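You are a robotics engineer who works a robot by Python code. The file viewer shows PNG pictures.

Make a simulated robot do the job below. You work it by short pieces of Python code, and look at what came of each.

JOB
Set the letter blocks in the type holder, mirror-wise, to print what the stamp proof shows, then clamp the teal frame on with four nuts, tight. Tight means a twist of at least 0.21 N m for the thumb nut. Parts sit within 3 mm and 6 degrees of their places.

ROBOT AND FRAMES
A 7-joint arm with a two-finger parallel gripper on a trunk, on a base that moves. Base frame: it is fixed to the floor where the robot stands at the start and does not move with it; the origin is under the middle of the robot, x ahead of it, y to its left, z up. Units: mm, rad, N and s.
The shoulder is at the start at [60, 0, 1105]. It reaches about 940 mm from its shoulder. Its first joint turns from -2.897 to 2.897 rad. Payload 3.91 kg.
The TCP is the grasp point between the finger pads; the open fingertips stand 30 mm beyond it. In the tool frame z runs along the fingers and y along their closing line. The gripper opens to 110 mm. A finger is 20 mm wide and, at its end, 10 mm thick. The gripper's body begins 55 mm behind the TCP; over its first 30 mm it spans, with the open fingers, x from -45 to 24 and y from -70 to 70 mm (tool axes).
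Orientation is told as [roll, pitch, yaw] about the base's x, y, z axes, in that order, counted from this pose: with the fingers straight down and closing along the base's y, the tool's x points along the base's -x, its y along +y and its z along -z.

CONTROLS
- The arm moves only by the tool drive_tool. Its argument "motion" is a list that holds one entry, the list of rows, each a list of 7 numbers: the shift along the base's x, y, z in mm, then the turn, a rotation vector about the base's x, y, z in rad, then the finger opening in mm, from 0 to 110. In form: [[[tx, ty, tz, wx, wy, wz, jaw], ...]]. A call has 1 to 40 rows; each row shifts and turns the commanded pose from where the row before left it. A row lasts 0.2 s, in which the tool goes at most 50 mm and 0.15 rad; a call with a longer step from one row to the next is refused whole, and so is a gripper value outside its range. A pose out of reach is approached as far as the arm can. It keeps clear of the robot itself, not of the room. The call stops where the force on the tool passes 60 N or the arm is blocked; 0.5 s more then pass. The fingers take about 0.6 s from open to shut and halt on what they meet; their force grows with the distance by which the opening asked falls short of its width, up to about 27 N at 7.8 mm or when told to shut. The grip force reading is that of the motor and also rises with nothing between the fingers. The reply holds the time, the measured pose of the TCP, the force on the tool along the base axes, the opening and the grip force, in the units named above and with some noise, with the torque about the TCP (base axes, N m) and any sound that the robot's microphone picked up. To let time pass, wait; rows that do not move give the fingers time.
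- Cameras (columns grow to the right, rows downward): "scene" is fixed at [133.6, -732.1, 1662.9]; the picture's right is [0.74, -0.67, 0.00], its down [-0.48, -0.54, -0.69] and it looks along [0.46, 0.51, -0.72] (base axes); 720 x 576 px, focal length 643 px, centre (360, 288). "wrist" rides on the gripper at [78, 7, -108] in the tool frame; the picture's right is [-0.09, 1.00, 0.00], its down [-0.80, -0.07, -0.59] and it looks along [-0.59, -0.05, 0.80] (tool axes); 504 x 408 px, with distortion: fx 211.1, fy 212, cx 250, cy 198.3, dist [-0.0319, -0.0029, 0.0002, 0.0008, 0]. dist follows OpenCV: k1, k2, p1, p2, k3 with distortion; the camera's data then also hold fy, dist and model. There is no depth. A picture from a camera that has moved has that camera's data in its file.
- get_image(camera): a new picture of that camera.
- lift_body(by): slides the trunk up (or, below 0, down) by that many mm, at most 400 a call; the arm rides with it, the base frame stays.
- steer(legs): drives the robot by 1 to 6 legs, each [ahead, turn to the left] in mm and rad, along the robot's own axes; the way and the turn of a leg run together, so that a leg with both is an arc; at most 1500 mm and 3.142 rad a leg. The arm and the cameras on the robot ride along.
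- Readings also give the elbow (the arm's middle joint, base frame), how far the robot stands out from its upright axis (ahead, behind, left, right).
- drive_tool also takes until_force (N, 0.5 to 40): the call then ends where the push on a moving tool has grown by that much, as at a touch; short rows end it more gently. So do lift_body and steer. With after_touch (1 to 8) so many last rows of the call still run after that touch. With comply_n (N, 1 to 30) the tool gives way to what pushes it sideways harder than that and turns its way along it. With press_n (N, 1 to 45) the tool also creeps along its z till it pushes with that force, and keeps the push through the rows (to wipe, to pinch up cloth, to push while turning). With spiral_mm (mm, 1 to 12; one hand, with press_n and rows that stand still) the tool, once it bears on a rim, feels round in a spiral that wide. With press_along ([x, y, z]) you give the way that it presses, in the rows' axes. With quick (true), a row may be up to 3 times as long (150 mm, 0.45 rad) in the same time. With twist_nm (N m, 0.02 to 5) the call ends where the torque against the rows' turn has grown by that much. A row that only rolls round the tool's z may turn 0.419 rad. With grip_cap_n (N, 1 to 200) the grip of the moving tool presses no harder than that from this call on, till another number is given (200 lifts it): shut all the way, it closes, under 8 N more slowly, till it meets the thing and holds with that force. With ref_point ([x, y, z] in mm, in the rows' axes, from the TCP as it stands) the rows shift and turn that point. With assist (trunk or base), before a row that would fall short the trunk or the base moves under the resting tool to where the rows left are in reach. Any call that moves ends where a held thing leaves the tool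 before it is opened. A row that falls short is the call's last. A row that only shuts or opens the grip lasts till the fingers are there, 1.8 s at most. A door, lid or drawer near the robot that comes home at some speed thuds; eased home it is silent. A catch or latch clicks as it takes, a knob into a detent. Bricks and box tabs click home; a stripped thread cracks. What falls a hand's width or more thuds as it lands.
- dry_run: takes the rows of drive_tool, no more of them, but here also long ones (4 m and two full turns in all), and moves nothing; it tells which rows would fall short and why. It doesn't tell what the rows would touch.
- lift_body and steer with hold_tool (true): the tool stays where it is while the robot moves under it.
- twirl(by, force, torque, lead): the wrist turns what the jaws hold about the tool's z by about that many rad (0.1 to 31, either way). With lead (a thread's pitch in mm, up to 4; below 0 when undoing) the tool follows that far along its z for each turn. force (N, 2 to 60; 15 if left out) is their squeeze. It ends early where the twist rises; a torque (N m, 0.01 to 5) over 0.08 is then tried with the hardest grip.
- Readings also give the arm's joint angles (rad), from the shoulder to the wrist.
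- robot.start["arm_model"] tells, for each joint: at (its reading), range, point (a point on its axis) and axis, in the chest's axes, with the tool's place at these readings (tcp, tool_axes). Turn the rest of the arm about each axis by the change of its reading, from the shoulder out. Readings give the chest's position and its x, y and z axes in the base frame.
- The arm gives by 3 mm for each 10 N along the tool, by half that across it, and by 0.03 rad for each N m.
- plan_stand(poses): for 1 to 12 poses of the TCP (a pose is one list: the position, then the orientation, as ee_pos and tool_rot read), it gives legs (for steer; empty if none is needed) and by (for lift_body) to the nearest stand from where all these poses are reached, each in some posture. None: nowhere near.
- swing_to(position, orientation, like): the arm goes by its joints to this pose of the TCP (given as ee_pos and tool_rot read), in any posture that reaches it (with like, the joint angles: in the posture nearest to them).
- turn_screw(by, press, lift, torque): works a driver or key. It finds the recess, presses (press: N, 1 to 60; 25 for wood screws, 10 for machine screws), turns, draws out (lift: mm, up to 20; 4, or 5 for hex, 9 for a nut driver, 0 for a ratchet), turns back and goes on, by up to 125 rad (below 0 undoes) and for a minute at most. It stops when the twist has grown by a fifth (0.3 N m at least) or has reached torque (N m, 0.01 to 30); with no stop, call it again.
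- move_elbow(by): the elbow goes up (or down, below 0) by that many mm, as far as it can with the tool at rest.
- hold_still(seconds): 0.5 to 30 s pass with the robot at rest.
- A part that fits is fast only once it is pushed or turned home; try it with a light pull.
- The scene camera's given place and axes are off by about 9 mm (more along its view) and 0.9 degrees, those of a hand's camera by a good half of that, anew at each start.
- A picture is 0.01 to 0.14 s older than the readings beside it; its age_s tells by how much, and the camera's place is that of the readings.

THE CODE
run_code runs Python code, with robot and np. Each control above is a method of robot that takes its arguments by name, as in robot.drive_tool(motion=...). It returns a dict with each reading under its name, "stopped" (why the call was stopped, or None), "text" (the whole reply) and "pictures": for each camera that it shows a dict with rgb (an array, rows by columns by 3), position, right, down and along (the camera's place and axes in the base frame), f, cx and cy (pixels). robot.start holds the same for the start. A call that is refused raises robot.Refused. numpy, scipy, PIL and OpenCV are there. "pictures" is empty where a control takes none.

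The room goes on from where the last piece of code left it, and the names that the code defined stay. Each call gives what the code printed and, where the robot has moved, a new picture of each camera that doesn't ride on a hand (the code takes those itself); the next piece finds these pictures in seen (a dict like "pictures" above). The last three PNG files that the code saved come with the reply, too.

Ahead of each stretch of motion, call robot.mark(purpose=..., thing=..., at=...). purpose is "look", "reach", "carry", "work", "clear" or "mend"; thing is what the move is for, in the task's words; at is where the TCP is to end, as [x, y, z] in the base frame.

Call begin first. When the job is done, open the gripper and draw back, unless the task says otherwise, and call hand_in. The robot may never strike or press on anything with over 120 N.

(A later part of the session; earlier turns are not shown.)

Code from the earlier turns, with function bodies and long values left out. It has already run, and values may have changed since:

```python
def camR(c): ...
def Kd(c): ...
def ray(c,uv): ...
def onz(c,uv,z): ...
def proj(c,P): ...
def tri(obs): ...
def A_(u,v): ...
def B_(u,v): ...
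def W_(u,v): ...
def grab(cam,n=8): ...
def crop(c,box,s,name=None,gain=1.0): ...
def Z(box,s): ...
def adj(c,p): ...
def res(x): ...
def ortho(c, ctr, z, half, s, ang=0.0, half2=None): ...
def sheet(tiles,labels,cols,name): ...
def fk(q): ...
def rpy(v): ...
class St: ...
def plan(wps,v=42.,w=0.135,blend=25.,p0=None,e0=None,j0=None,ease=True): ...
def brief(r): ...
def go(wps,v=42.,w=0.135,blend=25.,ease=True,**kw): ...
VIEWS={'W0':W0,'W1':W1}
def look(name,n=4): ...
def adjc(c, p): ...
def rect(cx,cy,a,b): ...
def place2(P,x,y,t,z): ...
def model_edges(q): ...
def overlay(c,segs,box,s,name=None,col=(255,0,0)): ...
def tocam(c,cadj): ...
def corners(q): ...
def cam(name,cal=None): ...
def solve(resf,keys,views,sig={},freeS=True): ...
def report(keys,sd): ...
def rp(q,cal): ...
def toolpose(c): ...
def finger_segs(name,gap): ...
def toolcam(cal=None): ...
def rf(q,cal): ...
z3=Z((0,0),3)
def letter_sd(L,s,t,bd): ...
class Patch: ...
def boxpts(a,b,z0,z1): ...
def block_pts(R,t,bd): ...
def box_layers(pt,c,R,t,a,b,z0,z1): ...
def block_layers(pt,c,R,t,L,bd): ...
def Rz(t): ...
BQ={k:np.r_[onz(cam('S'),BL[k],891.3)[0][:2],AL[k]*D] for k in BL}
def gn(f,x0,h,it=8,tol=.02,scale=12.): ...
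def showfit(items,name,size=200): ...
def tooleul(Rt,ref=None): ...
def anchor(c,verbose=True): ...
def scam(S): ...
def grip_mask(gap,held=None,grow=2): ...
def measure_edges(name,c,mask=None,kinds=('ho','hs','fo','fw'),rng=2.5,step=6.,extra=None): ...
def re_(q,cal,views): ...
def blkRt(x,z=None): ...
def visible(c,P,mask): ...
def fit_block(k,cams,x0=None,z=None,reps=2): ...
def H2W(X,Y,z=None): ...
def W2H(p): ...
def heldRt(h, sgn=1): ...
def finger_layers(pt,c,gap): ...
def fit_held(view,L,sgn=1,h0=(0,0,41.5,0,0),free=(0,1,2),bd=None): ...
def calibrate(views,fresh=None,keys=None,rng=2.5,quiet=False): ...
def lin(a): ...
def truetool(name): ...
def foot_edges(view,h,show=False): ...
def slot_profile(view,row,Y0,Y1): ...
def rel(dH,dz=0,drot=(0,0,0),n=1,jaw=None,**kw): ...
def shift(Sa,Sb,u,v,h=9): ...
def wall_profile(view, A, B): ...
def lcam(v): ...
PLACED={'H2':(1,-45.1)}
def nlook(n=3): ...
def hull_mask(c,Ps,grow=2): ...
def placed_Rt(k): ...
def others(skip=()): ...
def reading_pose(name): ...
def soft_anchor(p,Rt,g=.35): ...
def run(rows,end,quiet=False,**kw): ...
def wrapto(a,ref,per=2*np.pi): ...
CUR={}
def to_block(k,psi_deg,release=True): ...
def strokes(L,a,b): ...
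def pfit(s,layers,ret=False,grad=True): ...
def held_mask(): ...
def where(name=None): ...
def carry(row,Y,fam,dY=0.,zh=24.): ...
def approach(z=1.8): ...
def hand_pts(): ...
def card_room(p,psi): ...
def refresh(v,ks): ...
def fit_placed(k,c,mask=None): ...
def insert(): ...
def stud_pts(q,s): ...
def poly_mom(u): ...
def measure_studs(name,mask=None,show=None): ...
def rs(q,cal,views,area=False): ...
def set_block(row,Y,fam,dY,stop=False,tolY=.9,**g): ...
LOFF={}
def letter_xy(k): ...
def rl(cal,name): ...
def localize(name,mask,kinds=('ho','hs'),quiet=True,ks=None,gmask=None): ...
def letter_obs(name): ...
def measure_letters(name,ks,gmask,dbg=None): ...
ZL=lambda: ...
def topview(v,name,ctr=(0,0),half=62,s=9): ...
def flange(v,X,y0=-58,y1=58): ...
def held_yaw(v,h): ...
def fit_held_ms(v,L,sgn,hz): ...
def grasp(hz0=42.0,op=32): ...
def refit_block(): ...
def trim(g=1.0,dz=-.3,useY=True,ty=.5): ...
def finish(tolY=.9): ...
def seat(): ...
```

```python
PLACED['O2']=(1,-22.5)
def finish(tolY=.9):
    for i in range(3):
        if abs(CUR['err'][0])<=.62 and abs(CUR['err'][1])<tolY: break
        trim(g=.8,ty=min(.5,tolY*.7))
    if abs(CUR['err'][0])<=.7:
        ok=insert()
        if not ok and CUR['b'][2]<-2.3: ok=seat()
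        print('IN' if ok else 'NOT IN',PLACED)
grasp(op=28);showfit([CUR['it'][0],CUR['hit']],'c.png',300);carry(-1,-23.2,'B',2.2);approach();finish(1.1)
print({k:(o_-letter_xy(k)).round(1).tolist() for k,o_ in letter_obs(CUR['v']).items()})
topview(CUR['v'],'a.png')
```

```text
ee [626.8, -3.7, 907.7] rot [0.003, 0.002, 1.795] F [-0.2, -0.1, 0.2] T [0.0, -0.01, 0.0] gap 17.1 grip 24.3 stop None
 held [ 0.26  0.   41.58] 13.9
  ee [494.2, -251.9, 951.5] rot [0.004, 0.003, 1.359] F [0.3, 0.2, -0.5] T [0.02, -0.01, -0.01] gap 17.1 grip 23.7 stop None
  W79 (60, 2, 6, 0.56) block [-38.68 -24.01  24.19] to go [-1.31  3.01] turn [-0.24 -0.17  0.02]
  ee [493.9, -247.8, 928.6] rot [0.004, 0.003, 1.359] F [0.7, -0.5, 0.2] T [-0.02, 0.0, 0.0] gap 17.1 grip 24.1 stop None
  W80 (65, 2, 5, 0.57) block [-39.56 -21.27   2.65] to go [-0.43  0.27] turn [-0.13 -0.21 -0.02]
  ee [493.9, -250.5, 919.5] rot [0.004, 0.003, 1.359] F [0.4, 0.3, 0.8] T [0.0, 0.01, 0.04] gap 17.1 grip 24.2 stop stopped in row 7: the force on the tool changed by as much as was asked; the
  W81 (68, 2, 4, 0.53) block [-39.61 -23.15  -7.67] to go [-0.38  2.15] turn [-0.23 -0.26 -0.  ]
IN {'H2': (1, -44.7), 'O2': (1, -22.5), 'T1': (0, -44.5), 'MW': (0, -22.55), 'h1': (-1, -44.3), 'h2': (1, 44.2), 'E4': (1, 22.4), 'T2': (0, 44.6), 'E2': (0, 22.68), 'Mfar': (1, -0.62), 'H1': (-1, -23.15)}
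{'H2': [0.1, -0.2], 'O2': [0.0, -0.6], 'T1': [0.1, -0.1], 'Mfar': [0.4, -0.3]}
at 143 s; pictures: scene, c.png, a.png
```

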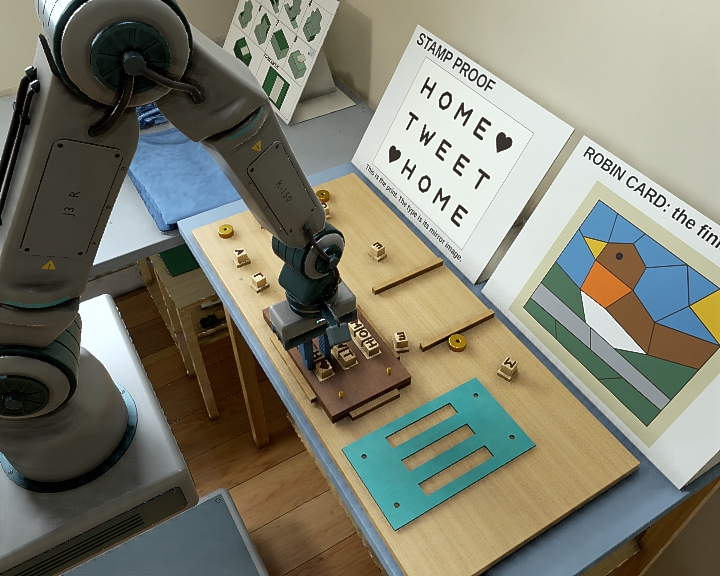

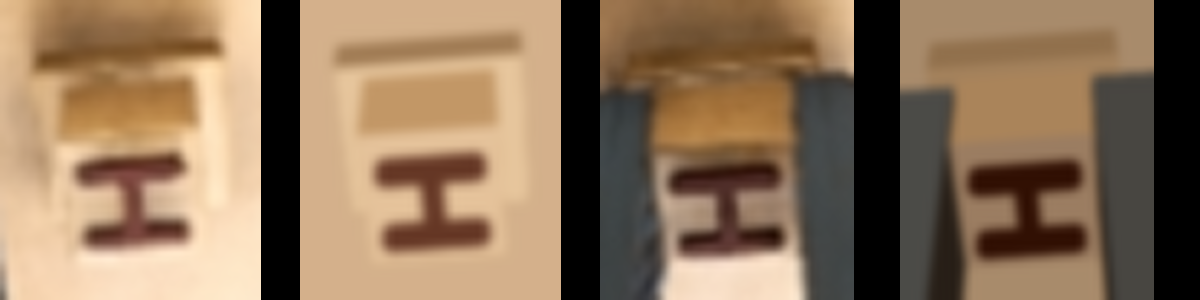

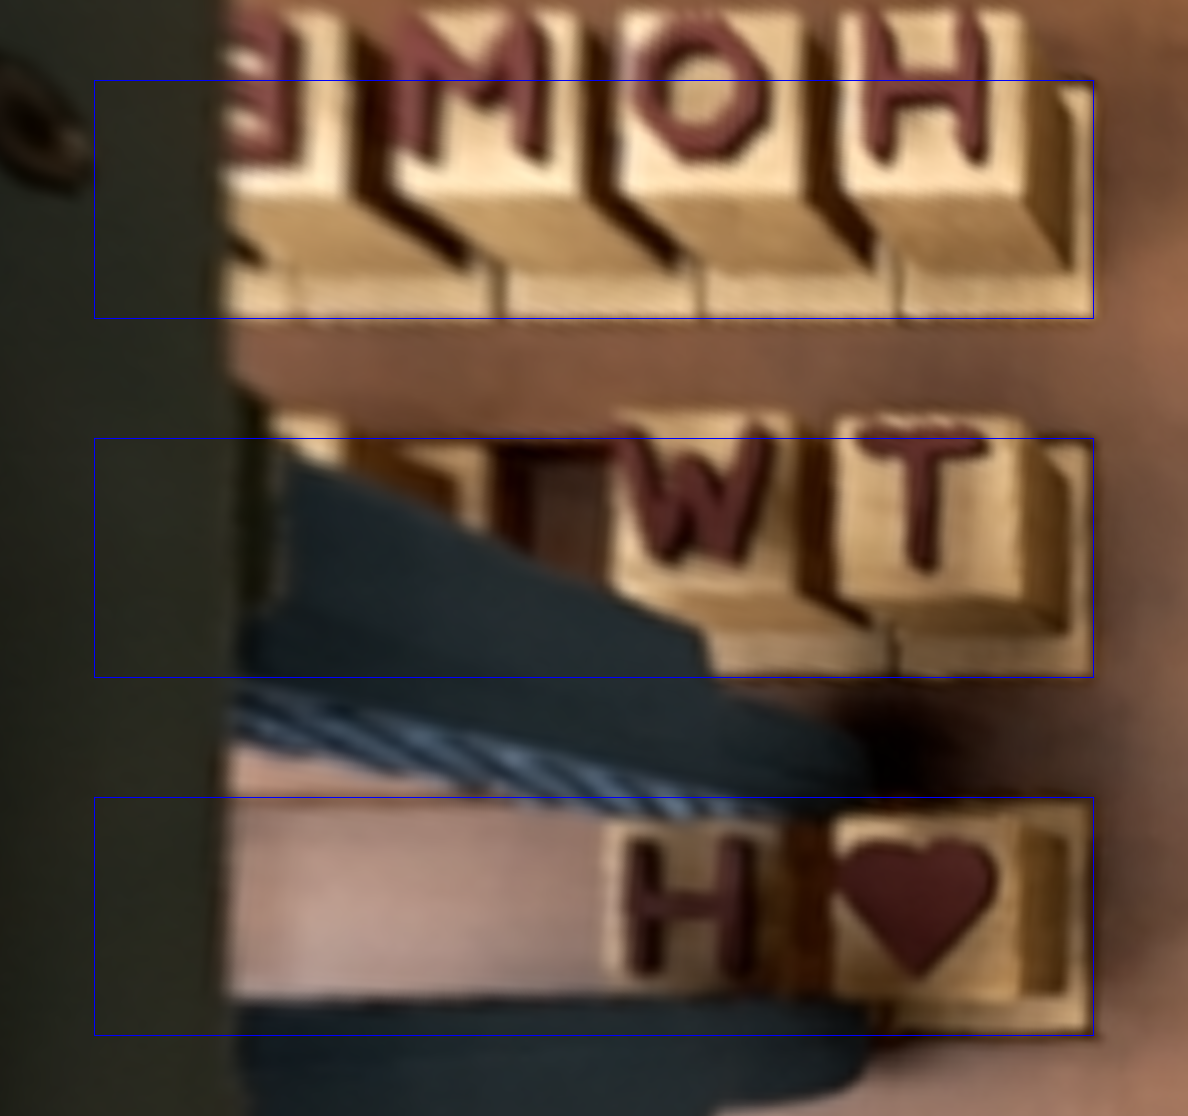

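```python
PLACED['O2']=(1,-22.8);PLACED['h1']=(-1,-44.7)
LOFF['h1']=LOFF['h1']+[0,-.3]
v=to_block('E1',-1)
crop(VIEWS[v],(0,0,504,260),3,'b.png');print(CUR['ok'],CUR['sgn'])
if CUR['ok']:
    grasp();showfit([CUR['it'][0],CUR['hit']],'c.png',300);carry(-1,44.8,'A',-1.9);approach();finish(1.1)
    print({k:(o_-letter_xy(k)).round(1).tolist() for k,o_ in letter_obs(CUR['v']).items()})
    topview(CUR['v'],'a.png')
```

```text
ee [733.3, -133.1, 933.6] rot [-0.003, -0.001, -0.035] F [0.0, -0.3, -0.2] T [0.05, 0.01, 0.0] gap 32.0 grip 0.0 stop None
E1 W82 fit [ 734.66 -132.74] 89.9 moved [2.07 1.74] 1.6 rms [14.8, 19.6, 19.3]
True 1
  ee [734.7, -133.7, 908.0] rot [-0.001, -0.002, -0.013] F [0.5, -0.6, 0.8] T [0.01, 0.03, -0.03] gap 16.9 grip 24.1 stop None
 held [ 1.12 -0.04 41.74] 14.2
  ee [506.2, -189.1, 952.1] rot [-0.001, -0.002, -1.783] F [0.5, -0.3, -0.3] T [-0.04, 0.01, 0.01] gap 16.9 grip 23.5 stop None
  W84 (40, 2, 5, 0.47) block [-39.21  41.27  24.8 ] to go [-0.78  1.63] turn [-0.05  0.25 -0.26]
  ee [508.1, -187.6, 926.4] rot [0.001, -0.004, -1.79] F [0.1, -0.5, 0.4] T [-0.01, 0.0, 0.0] gap 16.9 grip 24.5 stop None
  W85 (59, 2, 3, 0.49) block [-39.69  44.15  -0.02] to go [-0.3  -1.25] turn [-0.03  0.29  0.35]
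  W86 (57, 2, 3, 0.5) block [-40.34  43.58   1.21] to go [ 0.35 -0.68] turn [-0.2   0.27  0.31]
  ee [507.2, -185.9, 918.8] rot [0.001, -0.004, -1.79] F [0.5, -0.9, 1.1] T [0.03, 0.02, 0.0] gap 16.9 grip 24.5 stop stopped in row 6: the force on the tool changed by as much as was asked; t
  W87 (62, 2, 3, 0.55) block [-39.97  44.12  -7.8 ] to go [-0.02 -1.22] turn [-0.09  0.27  0.35]
IN {'H2': (1, -44.7), 'O2': (1, -22.8), 'T1': (0, -44.5), 'MW': (0, -22.55), 'h1': (-1, -44.7), 'h2': (1, 44.2), 'E4': (1, 22.4), 'T2': (0, 44.6), 'E2': (0, 22.68), 'Mfar': (1, -0.62), 'H1': (-1, -23.15), 'E1': (-1, 44.12)}
{'h2': [-0.2, 0.6], 'E4': [-0.2, -0.0], 'T2': [-0.1, 0.3]}
at 156 s; pictures: scene, b.png, c.png, a.png
```

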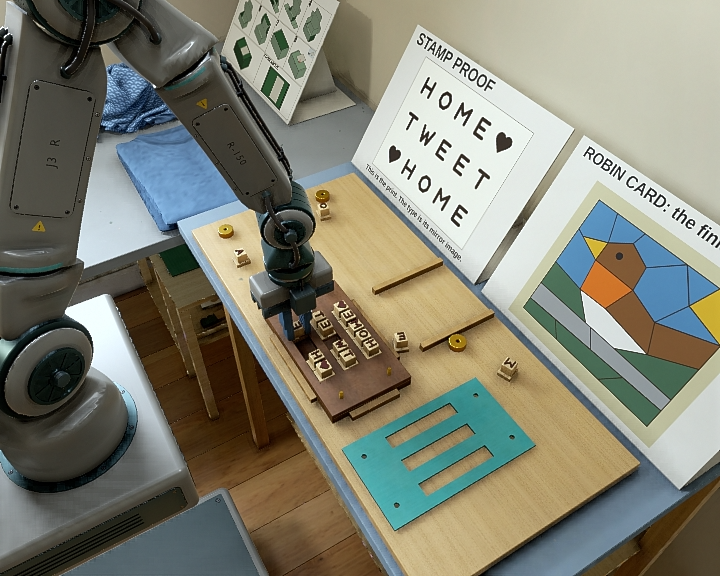

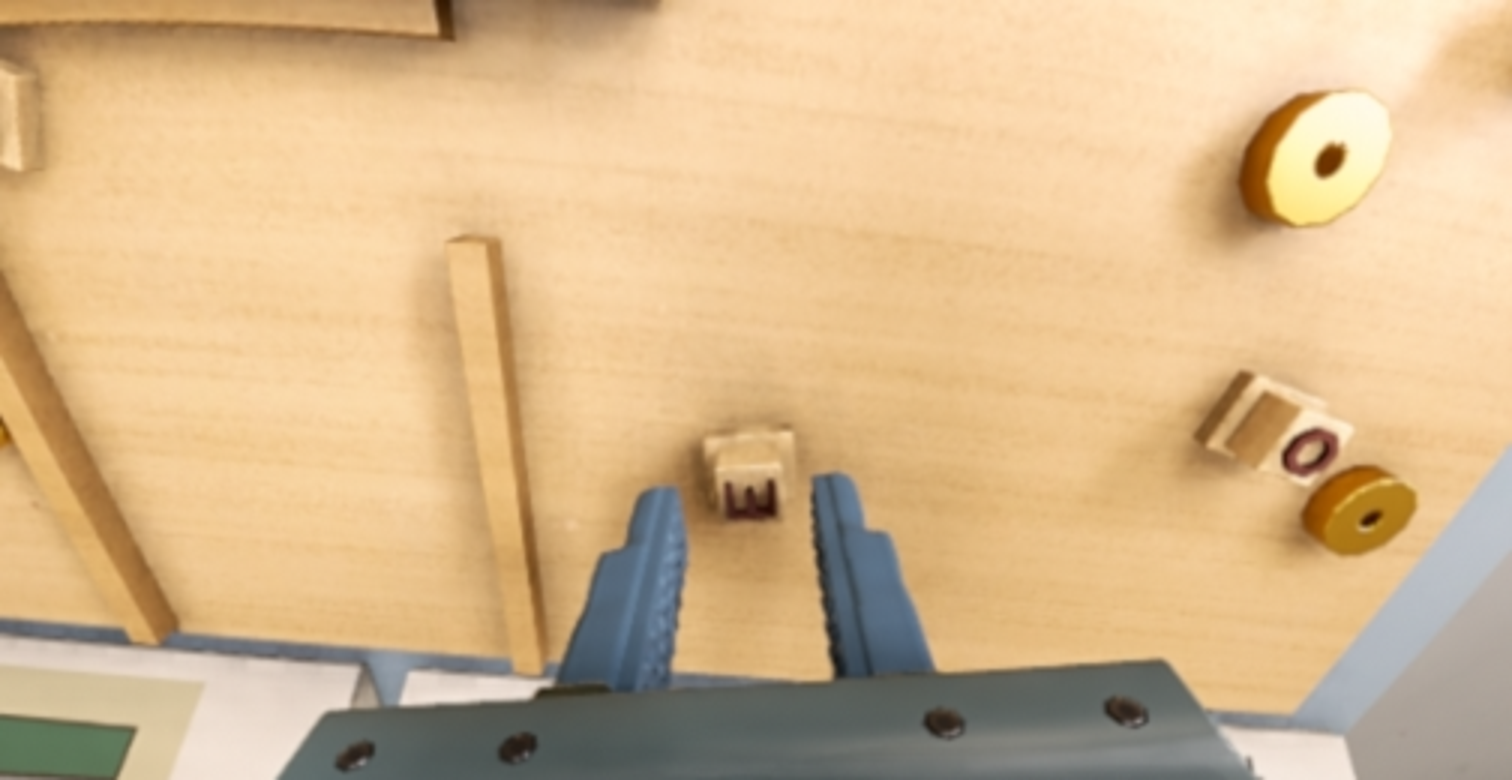

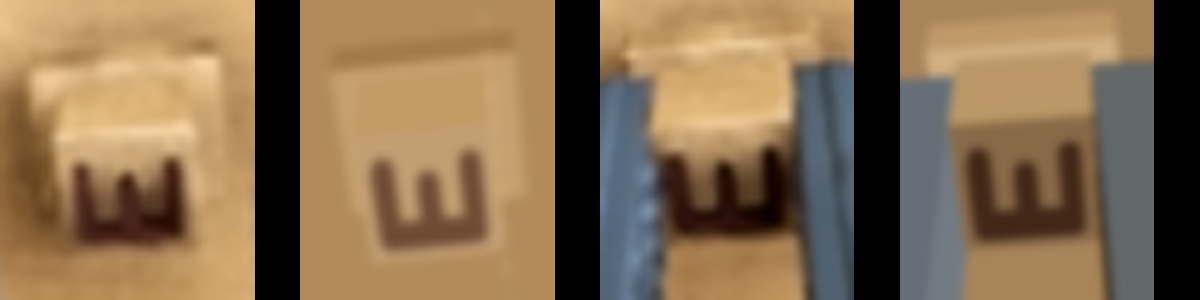

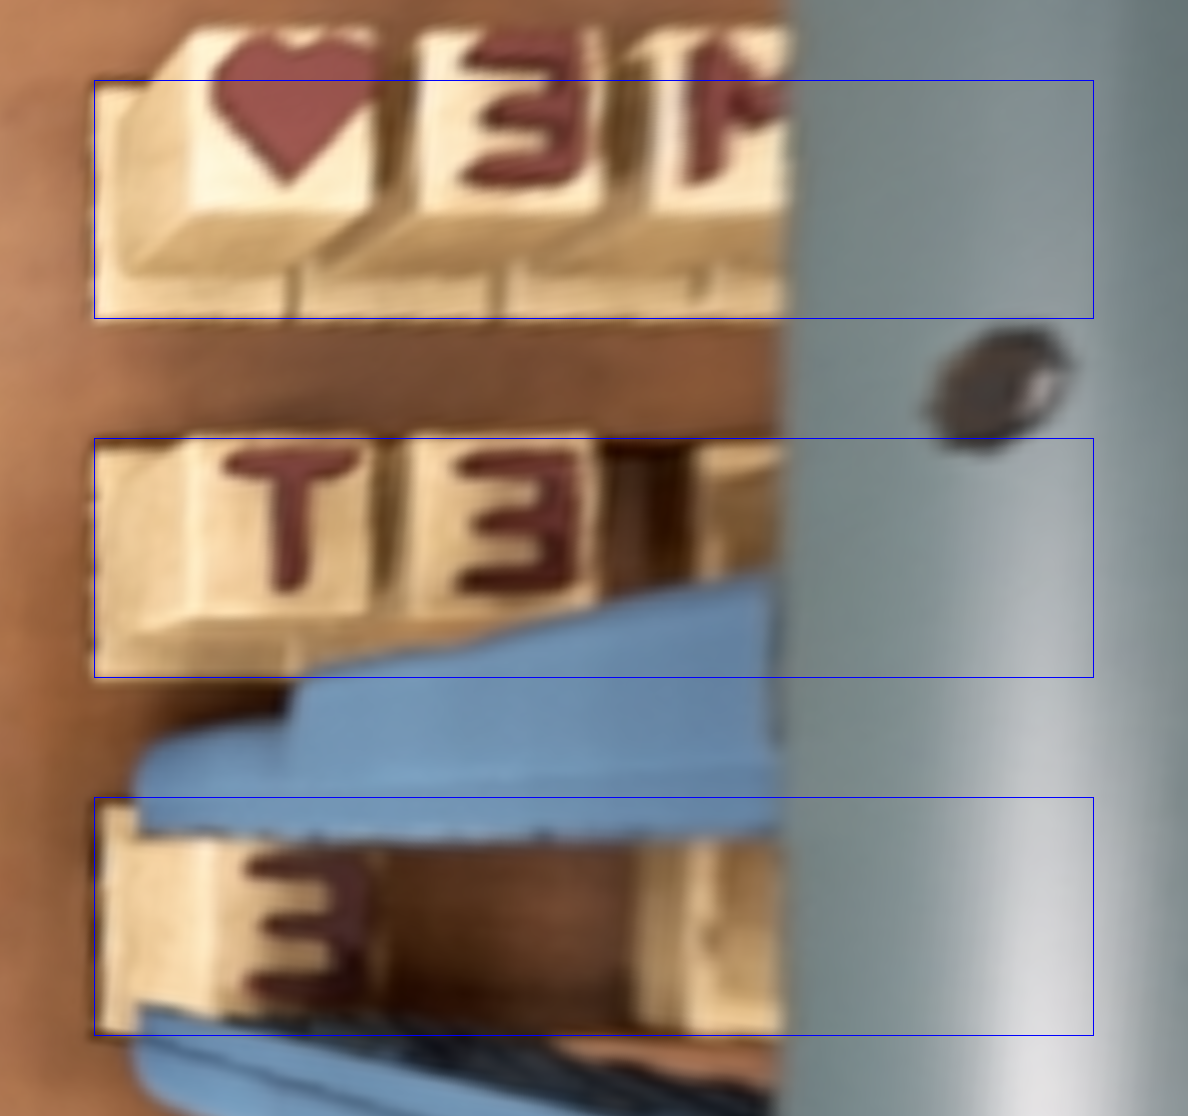

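```python
PLACED['h2']=(1,44.6);PLACED['T2']=(0,44.7);PLACED['E1']=(-1,43.9)
print('E3 in holder',W2H(np.r_[BQ['E3'][:2],0]), 'fence corner',tri([(cam('W37'),z3(1276,386)),(cam('W4'),z3(716,42))]))
v=to_block('E3',-32)
crop(VIEWS[v],(0,0,504,260),3,'b.png');print(CUR['ok'],CUR['sgn'])
```

```text
E3 in holder [  91.68  -46.84 -885.22] fence corner (array([ 627.52, -187.33,  876.34]), [0.16, 0.16])
  ee [615.3, -302.6, 936.0] rot [0.0, 0.004, -0.548] F [-0.1, 0.2, -0.2] T [0.02, 0.0, 0.0] gap 31.8 grip 0.1 stop None
E3 W88 fit [ 618.07 -304.14] 57.7 moved [ 0.32 -0.38] -0.8 rms [16.0, 15.9, 15.9]
True 1
at 159 s; pictures: scene, b.png
```

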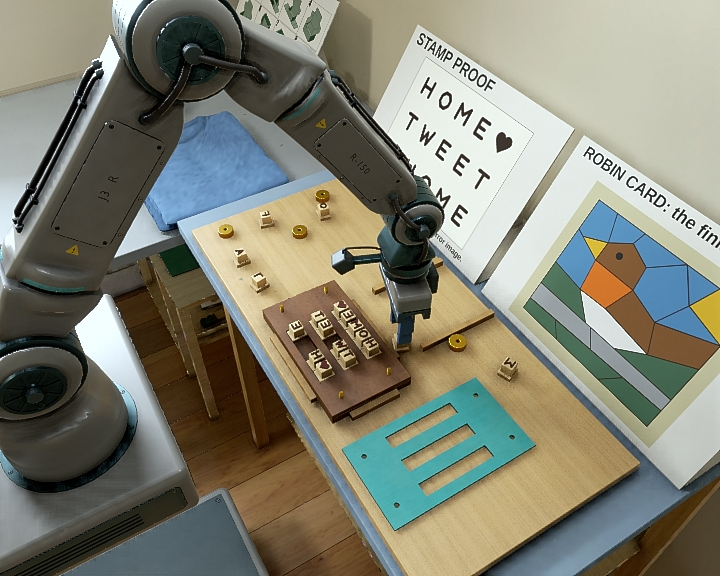

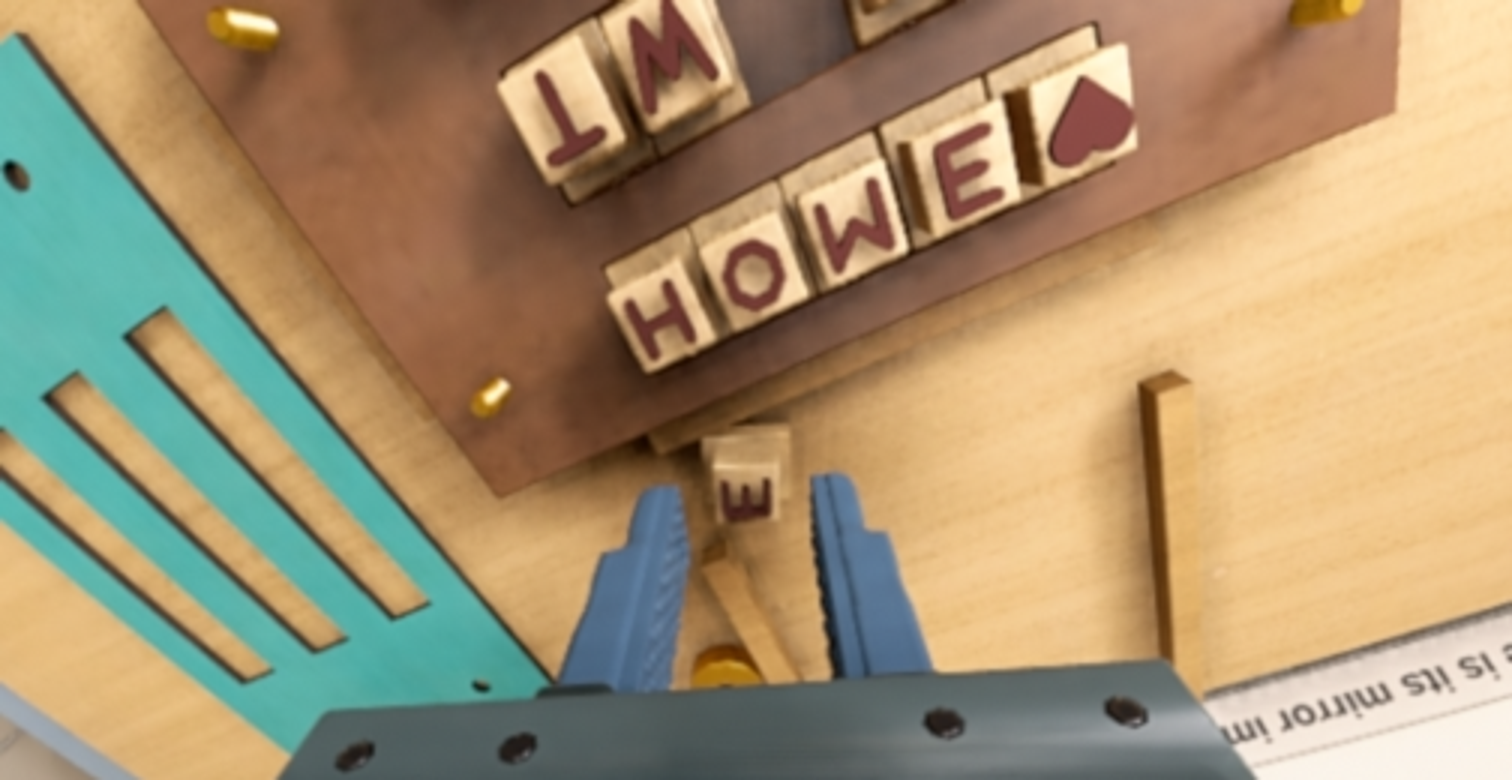

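```python
p,Rt=localize(CUR['pre'],grip_mask(32)|hull_mask(cam(CUR['pre']),others()));print(VIEWS[CUR['pre']]['loc'],p,CUR['ppre'])
x,e,it=fit_block('E3',[(cam(CUR['pre']),grip_mask(32,grow=1))],CUR['x']+np.r_[(p-CUR['ppre'])[:2],0]);CUR.update(x=x,ppre=p,it=it);print(x,e)
grasp(hz0=44.3,op=26);showfit([CUR['it'][0],CUR['hit']],'c.png',300);carry(0,0.15,'A',0.);approach();finish(.75)
print({k:(o_-letter_xy(k)).round(1).tolist() for k,o_ in letter_obs(CUR['v']).items()})
topview(CUR['v'],'a.png')
```

```text
(82, 1, 6, 0.54) [ 615.59 -303.07  935.1 ] [ 616.44 -302.53  935.59]
[ 616.96 -304.55    1.01] 15.91948904429563
  ee [617.9, -303.2, 909.7] rot [0.0, 0.005, -0.563] F [-0.1, 0.4, 0.7] T [0.01, -0.01, 0.0] gap 17.2 grip 27.4 stop None
 held [ 0.88 -0.02 43.88] 15.0
  ee [537.8, -240.3, 953.3] rot [0.002, 0.0, -1.786] F [-0.2, -0.3, -0.7] T [-0.04, 0.02, -0.01] gap 17.2 grip 26.6 stop None
  W90 (79, 1, 7, 0.52) block [ 0.44 -0.37 22.92] to go [-0.56  0.52] turn [-0.19  0.05 -0.06]
  ee [539.1, -237.8, 931.1] rot [0.002, 0.0, -1.784] F [0.2, 0.2, 0.0] T [0.0, 0.0, -0.02] gap 17.2 grip 27.2 stop None
  W91 (80, 1, 7, 0.51) block [1.39 0.95 2.6 ] to go [-1.51 -0.8 ] turn [-0.17  0.05 -0.1 ]
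  W92 (81, 1, 6, 0.54) block [ 0.5  -0.26  3.54] to go [-0.62  0.41] turn [-0.19  0.01 -0.13]
  ee [537.9, -239.8, 927.2] rot [0.002, 0.0, -1.784] F [0.4, 1.3, -0.6] T [0.03, -0.01, -0.01] gap 16.8 grip 26.4 stop stopped in row 4: the force on the tool changed by as much as was asked; 
  W93 (80, 1, 5, 0.53) block [-0.09  0.25 -2.  ] to go [-0.03 -0.1 ] turn [-0.17 -0.03 -0.11]
NOT IN {'H2': (1, -44.7), 'O2': (1, -22.8), 'T1': (0, -44.5), 'MW': (0, -22.55), 'h1': (-1, -44.7), 'h2': (1, 44.6), 'E4': (1, 22.4), 'T2': (0, 44.7), 'E2': (0, 22.68), 'Mfar': (1, -0.62), 'H1': (-1, -23.15), 'E1': (-1, 43.9)}
{'h2': [-0.2, 0.5], 'E4': [-0.2, 0.4], 'T2': [0.0, 0.5], 'E2': [0.0, 0.7], 'E1': [0.4, 0.2]}
at 167 s; pictures: scene, c.png, a.png
```

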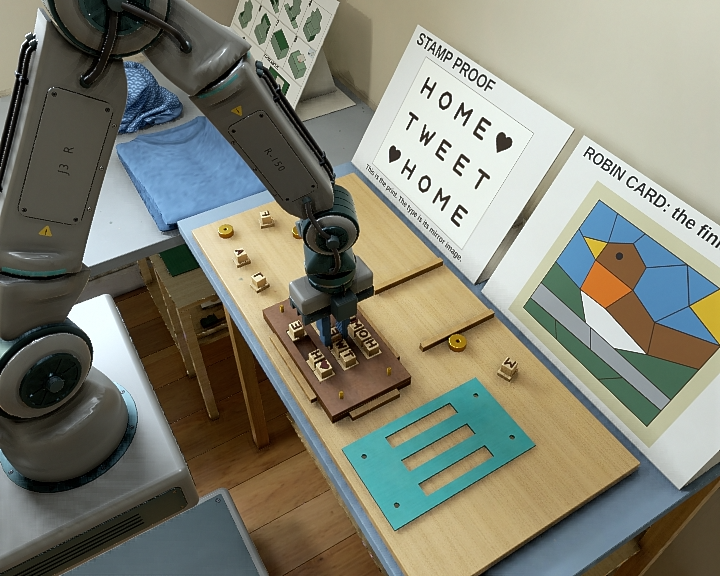

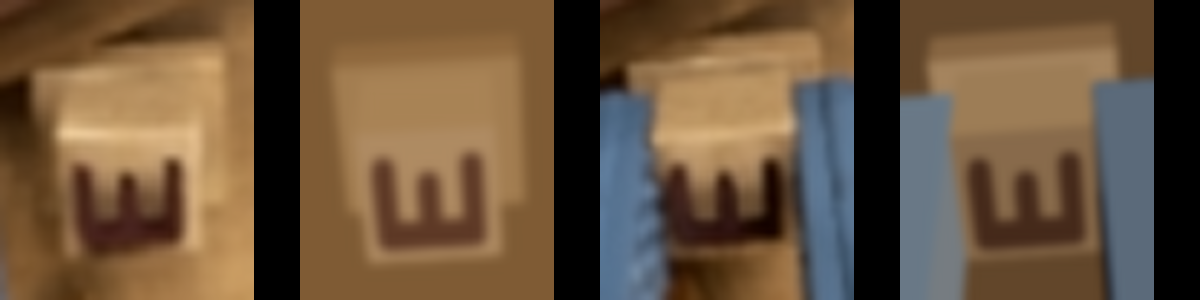

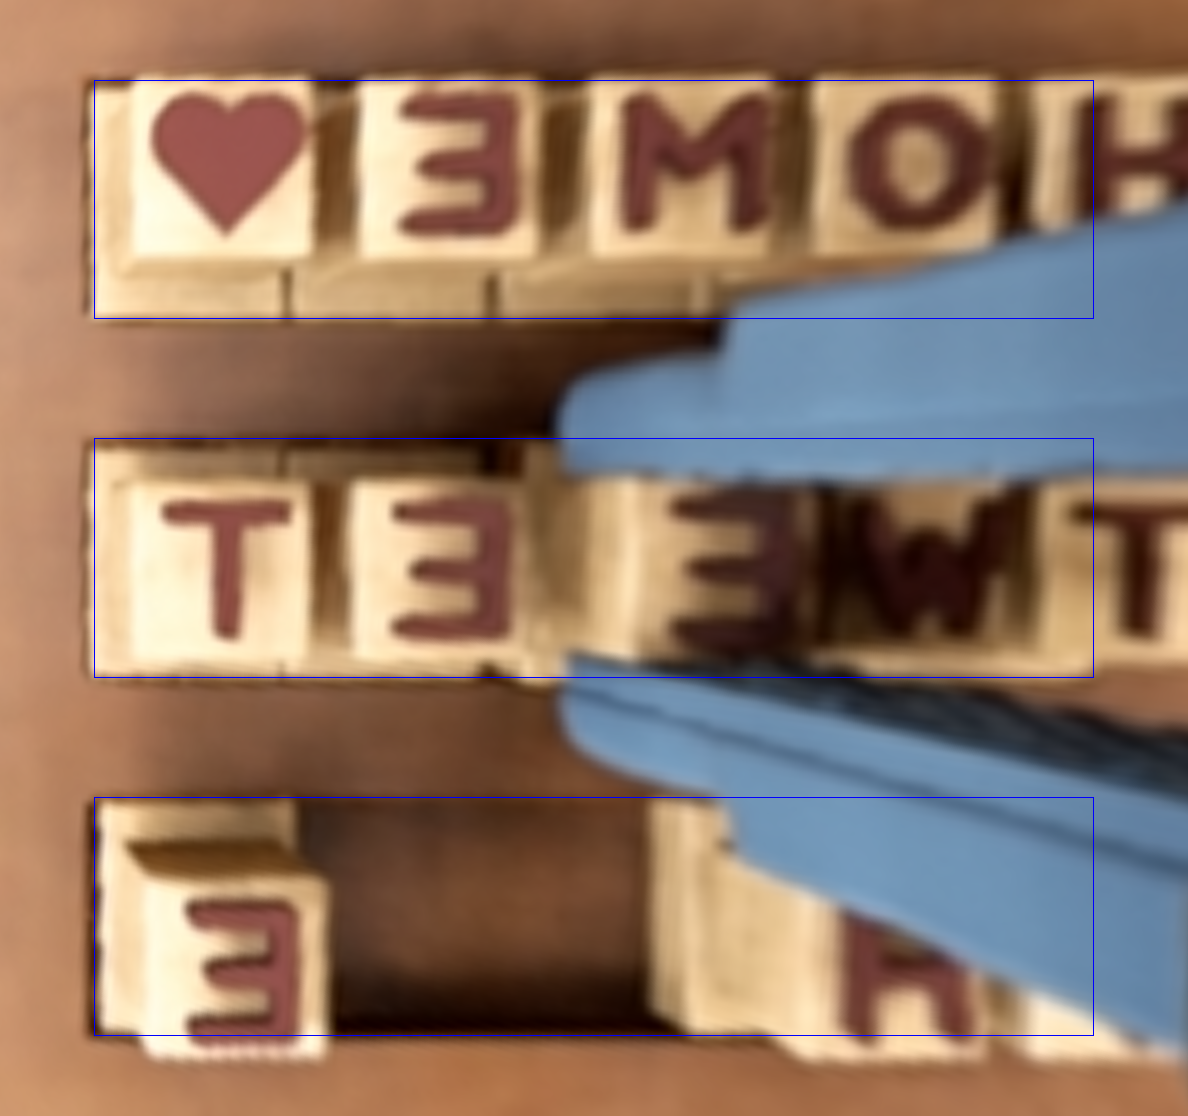

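```python
T=[]
for v in['W90','W92','W93']:
    print(v,fit_held_ms(v,'E',1,43.88)[:2]);T.append(np.asarray(crop(VIEWS[v],(220,130,280,210),8),np.float32))
sheet(T,['']*3,3,'b.png')
r=rel((0,0.8),0.3,n=1);where()
print(seat(),PLACED)
topview(CUR['v'],'a.png')
```

```text
W90 (array([-0.24, -0.03, 43.88,  0.  ,  0.  ]), 18.706821979538336)
W92 (array([-3.6 , -0.01, 43.88,  0.  ,  0.  ]), 21.21457652602265)
W93 (array([-1.39, -0.21, 43.88,  0.  ,  0.  ]), 22.059376654232032)
  ee [536.6, -238.0, 929.3] rot [0.002, 0.0, -1.784] F [0.3, 0.6, 1.0] T [0.02, -0.01, 0.01] gap 16.8 grip 27.0 stop None
  W94 (80, 1, 6, 0.54) block [-0.96  0.81 -0.83] to go [ 0.84 -0.66] turn [-0.32  0.01 -0.09]
  ee [537.7, -238.4, 920.3] rot [0.002, 0.0, -1.784] F [0.1, -0.7, 6.2] T [0.01, 0.04, 0.0] gap 16.8 grip 26.1 stop None
  W95 (81, 1, 4, 0.53) block [-0.55  0.96 -8.02] to go [ 0.43 -0.81] turn [-0.2  -0.03 -0.13]
True {'H2': (1, -44.7), 'O2': (1, -22.8), 'T1': (0, -44.5), 'MW': (0, -22.55), 'h1': (-1, -44.7), 'h2': (1, 44.6), 'E4': (1, 22.4), 'T2': (0, 44.7), 'E2': (0, 22.68), 'Mfar': (1, -0.62), 'H1': (-1, -23.15), 'E1': (-1, 43.9), 'E3': (0, 0.96)}
at 169 s; pictures: scene, b.png, a.png
```

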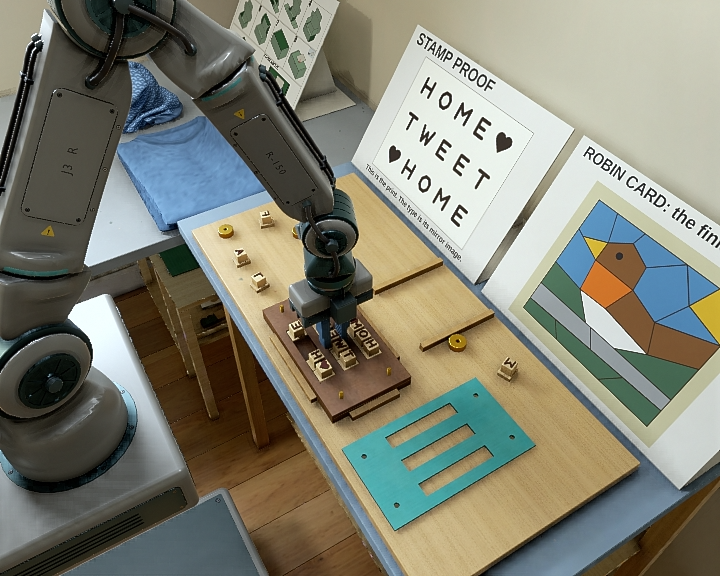

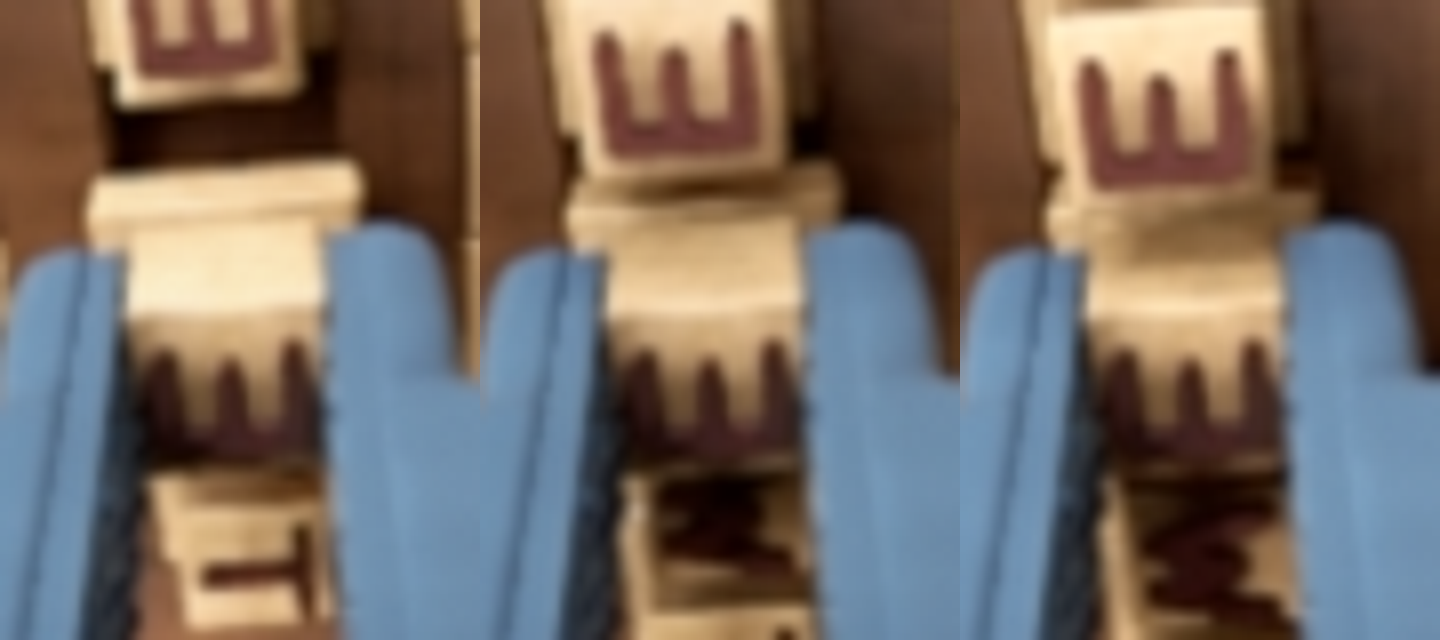

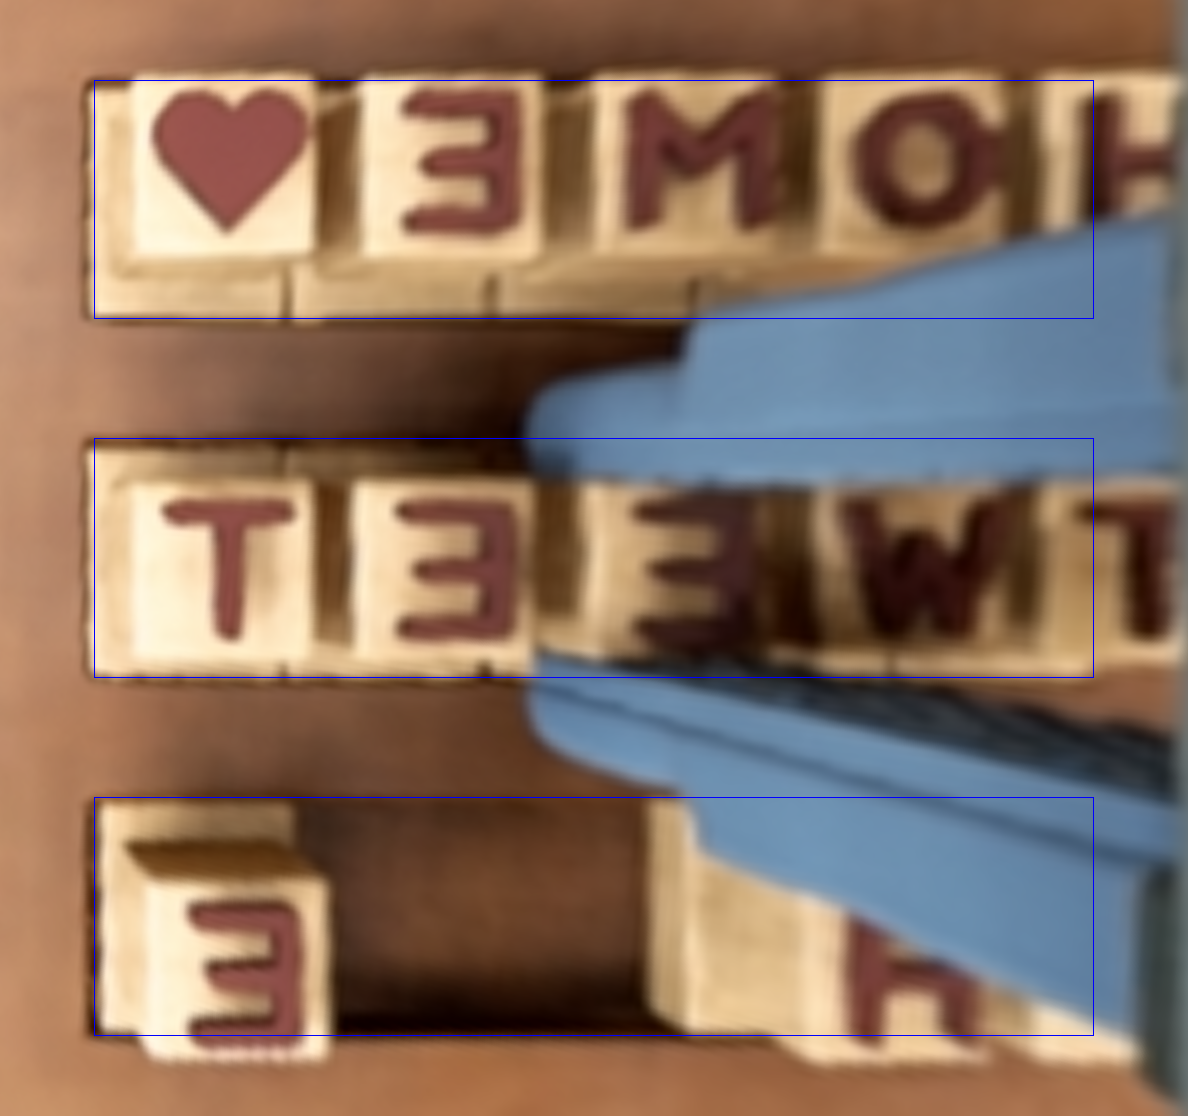

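```python
PLACED['E3']=(0,0.2);PLACED['H1']=(-1,-22.8);PLACED['E1']=(-1,43.7)
v=to_block('Mr',-81)
crop(VIEWS[v],(0,0,504,260),3,'b.png');print(CUR['ok'],CUR['sgn'])
if CUR['ok']:
    grasp();showfit([CUR['it'][0],CUR['hit']],'c.png',300);carry(-1,23.2,'B',-3.0);approach();finish(1.1)
    print({k:(o_-letter_xy(k)).round(1).tolist() for k,o_ in letter_obs(CUR['v']).items()})
    topview(CUR['v'],'a.png')
```

```text
ee [695.7, -448.4, 935.4] rot [-0.002, 0.0, -1.421] F [0.3, 0.1, 0.9] T [0.03, -0.02, -0.01] gap 32.4 grip 0.0 stop None
Mr W96 fit [ 697.02 -450.02] 188.6 moved [-0.62 -0.96] -0.1 rms [13.2, 13.2, 14.1]
True -1
  ee [698.6, -450.1, 906.3] rot [-0.002, 0.0, -1.421] F [-0.2, -0.6, -0.4] T [0.0, -0.03, 0.01] gap 16.9 grip 23.6 stop None
 held [-0.09 -0.19 41.06] 11.8
  ee [502.9, -211.3, 949.9] rot [0.0, 0.003, 1.356] F [-1.1, 0.6, -0.1] T [-0.01, 0.0, 0.01] gap 16.9 grip 23.6 stop None
  W98 (43, 0, 10, 0.59) block [-39.11  16.76  24.05] to go [-0.88  3.44] turn [ 0.1  -0.01  0.11]
  ee [504.2, -207.9, 929.9] rot [-0.006, 0.004, 1.354] F [0.2, -0.4, 0.0] T [0.0, 0.01, -0.02] gap 16.9 grip 24.1 stop None
  W99 (46, 0, 10, 0.55) block [-38.3   20.78   2.45] to go [-1.69 -0.58] turn [ 0.32 -0.3   0.15]
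  W100 (41, 0, 10, 0.54) block [-39.06  19.44   2.28] to go [-0.93  0.76] turn [ 0.39 -0.27  0.13]
  W101 (40, 0, 10, 0.61) block [-40.52  20.35   2.2 ] to go [ 0.53 -0.15] turn [ 0.35 -0.3   0.18]
  ee [503.4, -203.6, 920.2] rot [-0.006, 0.006, 1.354] F [-0.2, -1.3, 0.1] T [-0.04, 0.01, 0.01] gap 16.9 grip 23.8 stop stopped in row 7: the force on the tool changed by as much as was asked
  W102 (42, 0, 10, 0.68) block [-39.99  23.57  -7.26] to go [-0.   -3.37] turn [ 0.35 -0.36  0.15]
IN {'H2': (1, -44.7), 'O2': (1, -22.8), 'T1': (0, -44.5), 'MW': (0, -22.55), 'h1': (-1, -44.7), 'h2': (1, 44.6), 'E4': (1, 22.4), 'T2': (0, 44.7), 'E2': (0, 22.68), 'Mfar': (1, -0.62), 'H1': (-1, -22.8), 'E1': (-1, 43.7), 'E3': (0, 0.2), 'Mr': (-1, 23.57)}
{'H2': [0.0, 0.1], 'O2': [-0.0, 0.0], 'T1': [0.0, -0.1], 'MW': [-0.5, -0.2], 'h1': [-0.3, 0.6], 'h2': [0.2, -0.0], 'E4': [-0.1, 0.1], 'Mfar': [0.2, -0.2], 'H1': [0.3, 1.3], 'E3': [-0.2, -0.0]}
at 183 s; pictures: scene, b.png, c.png, a.png
```

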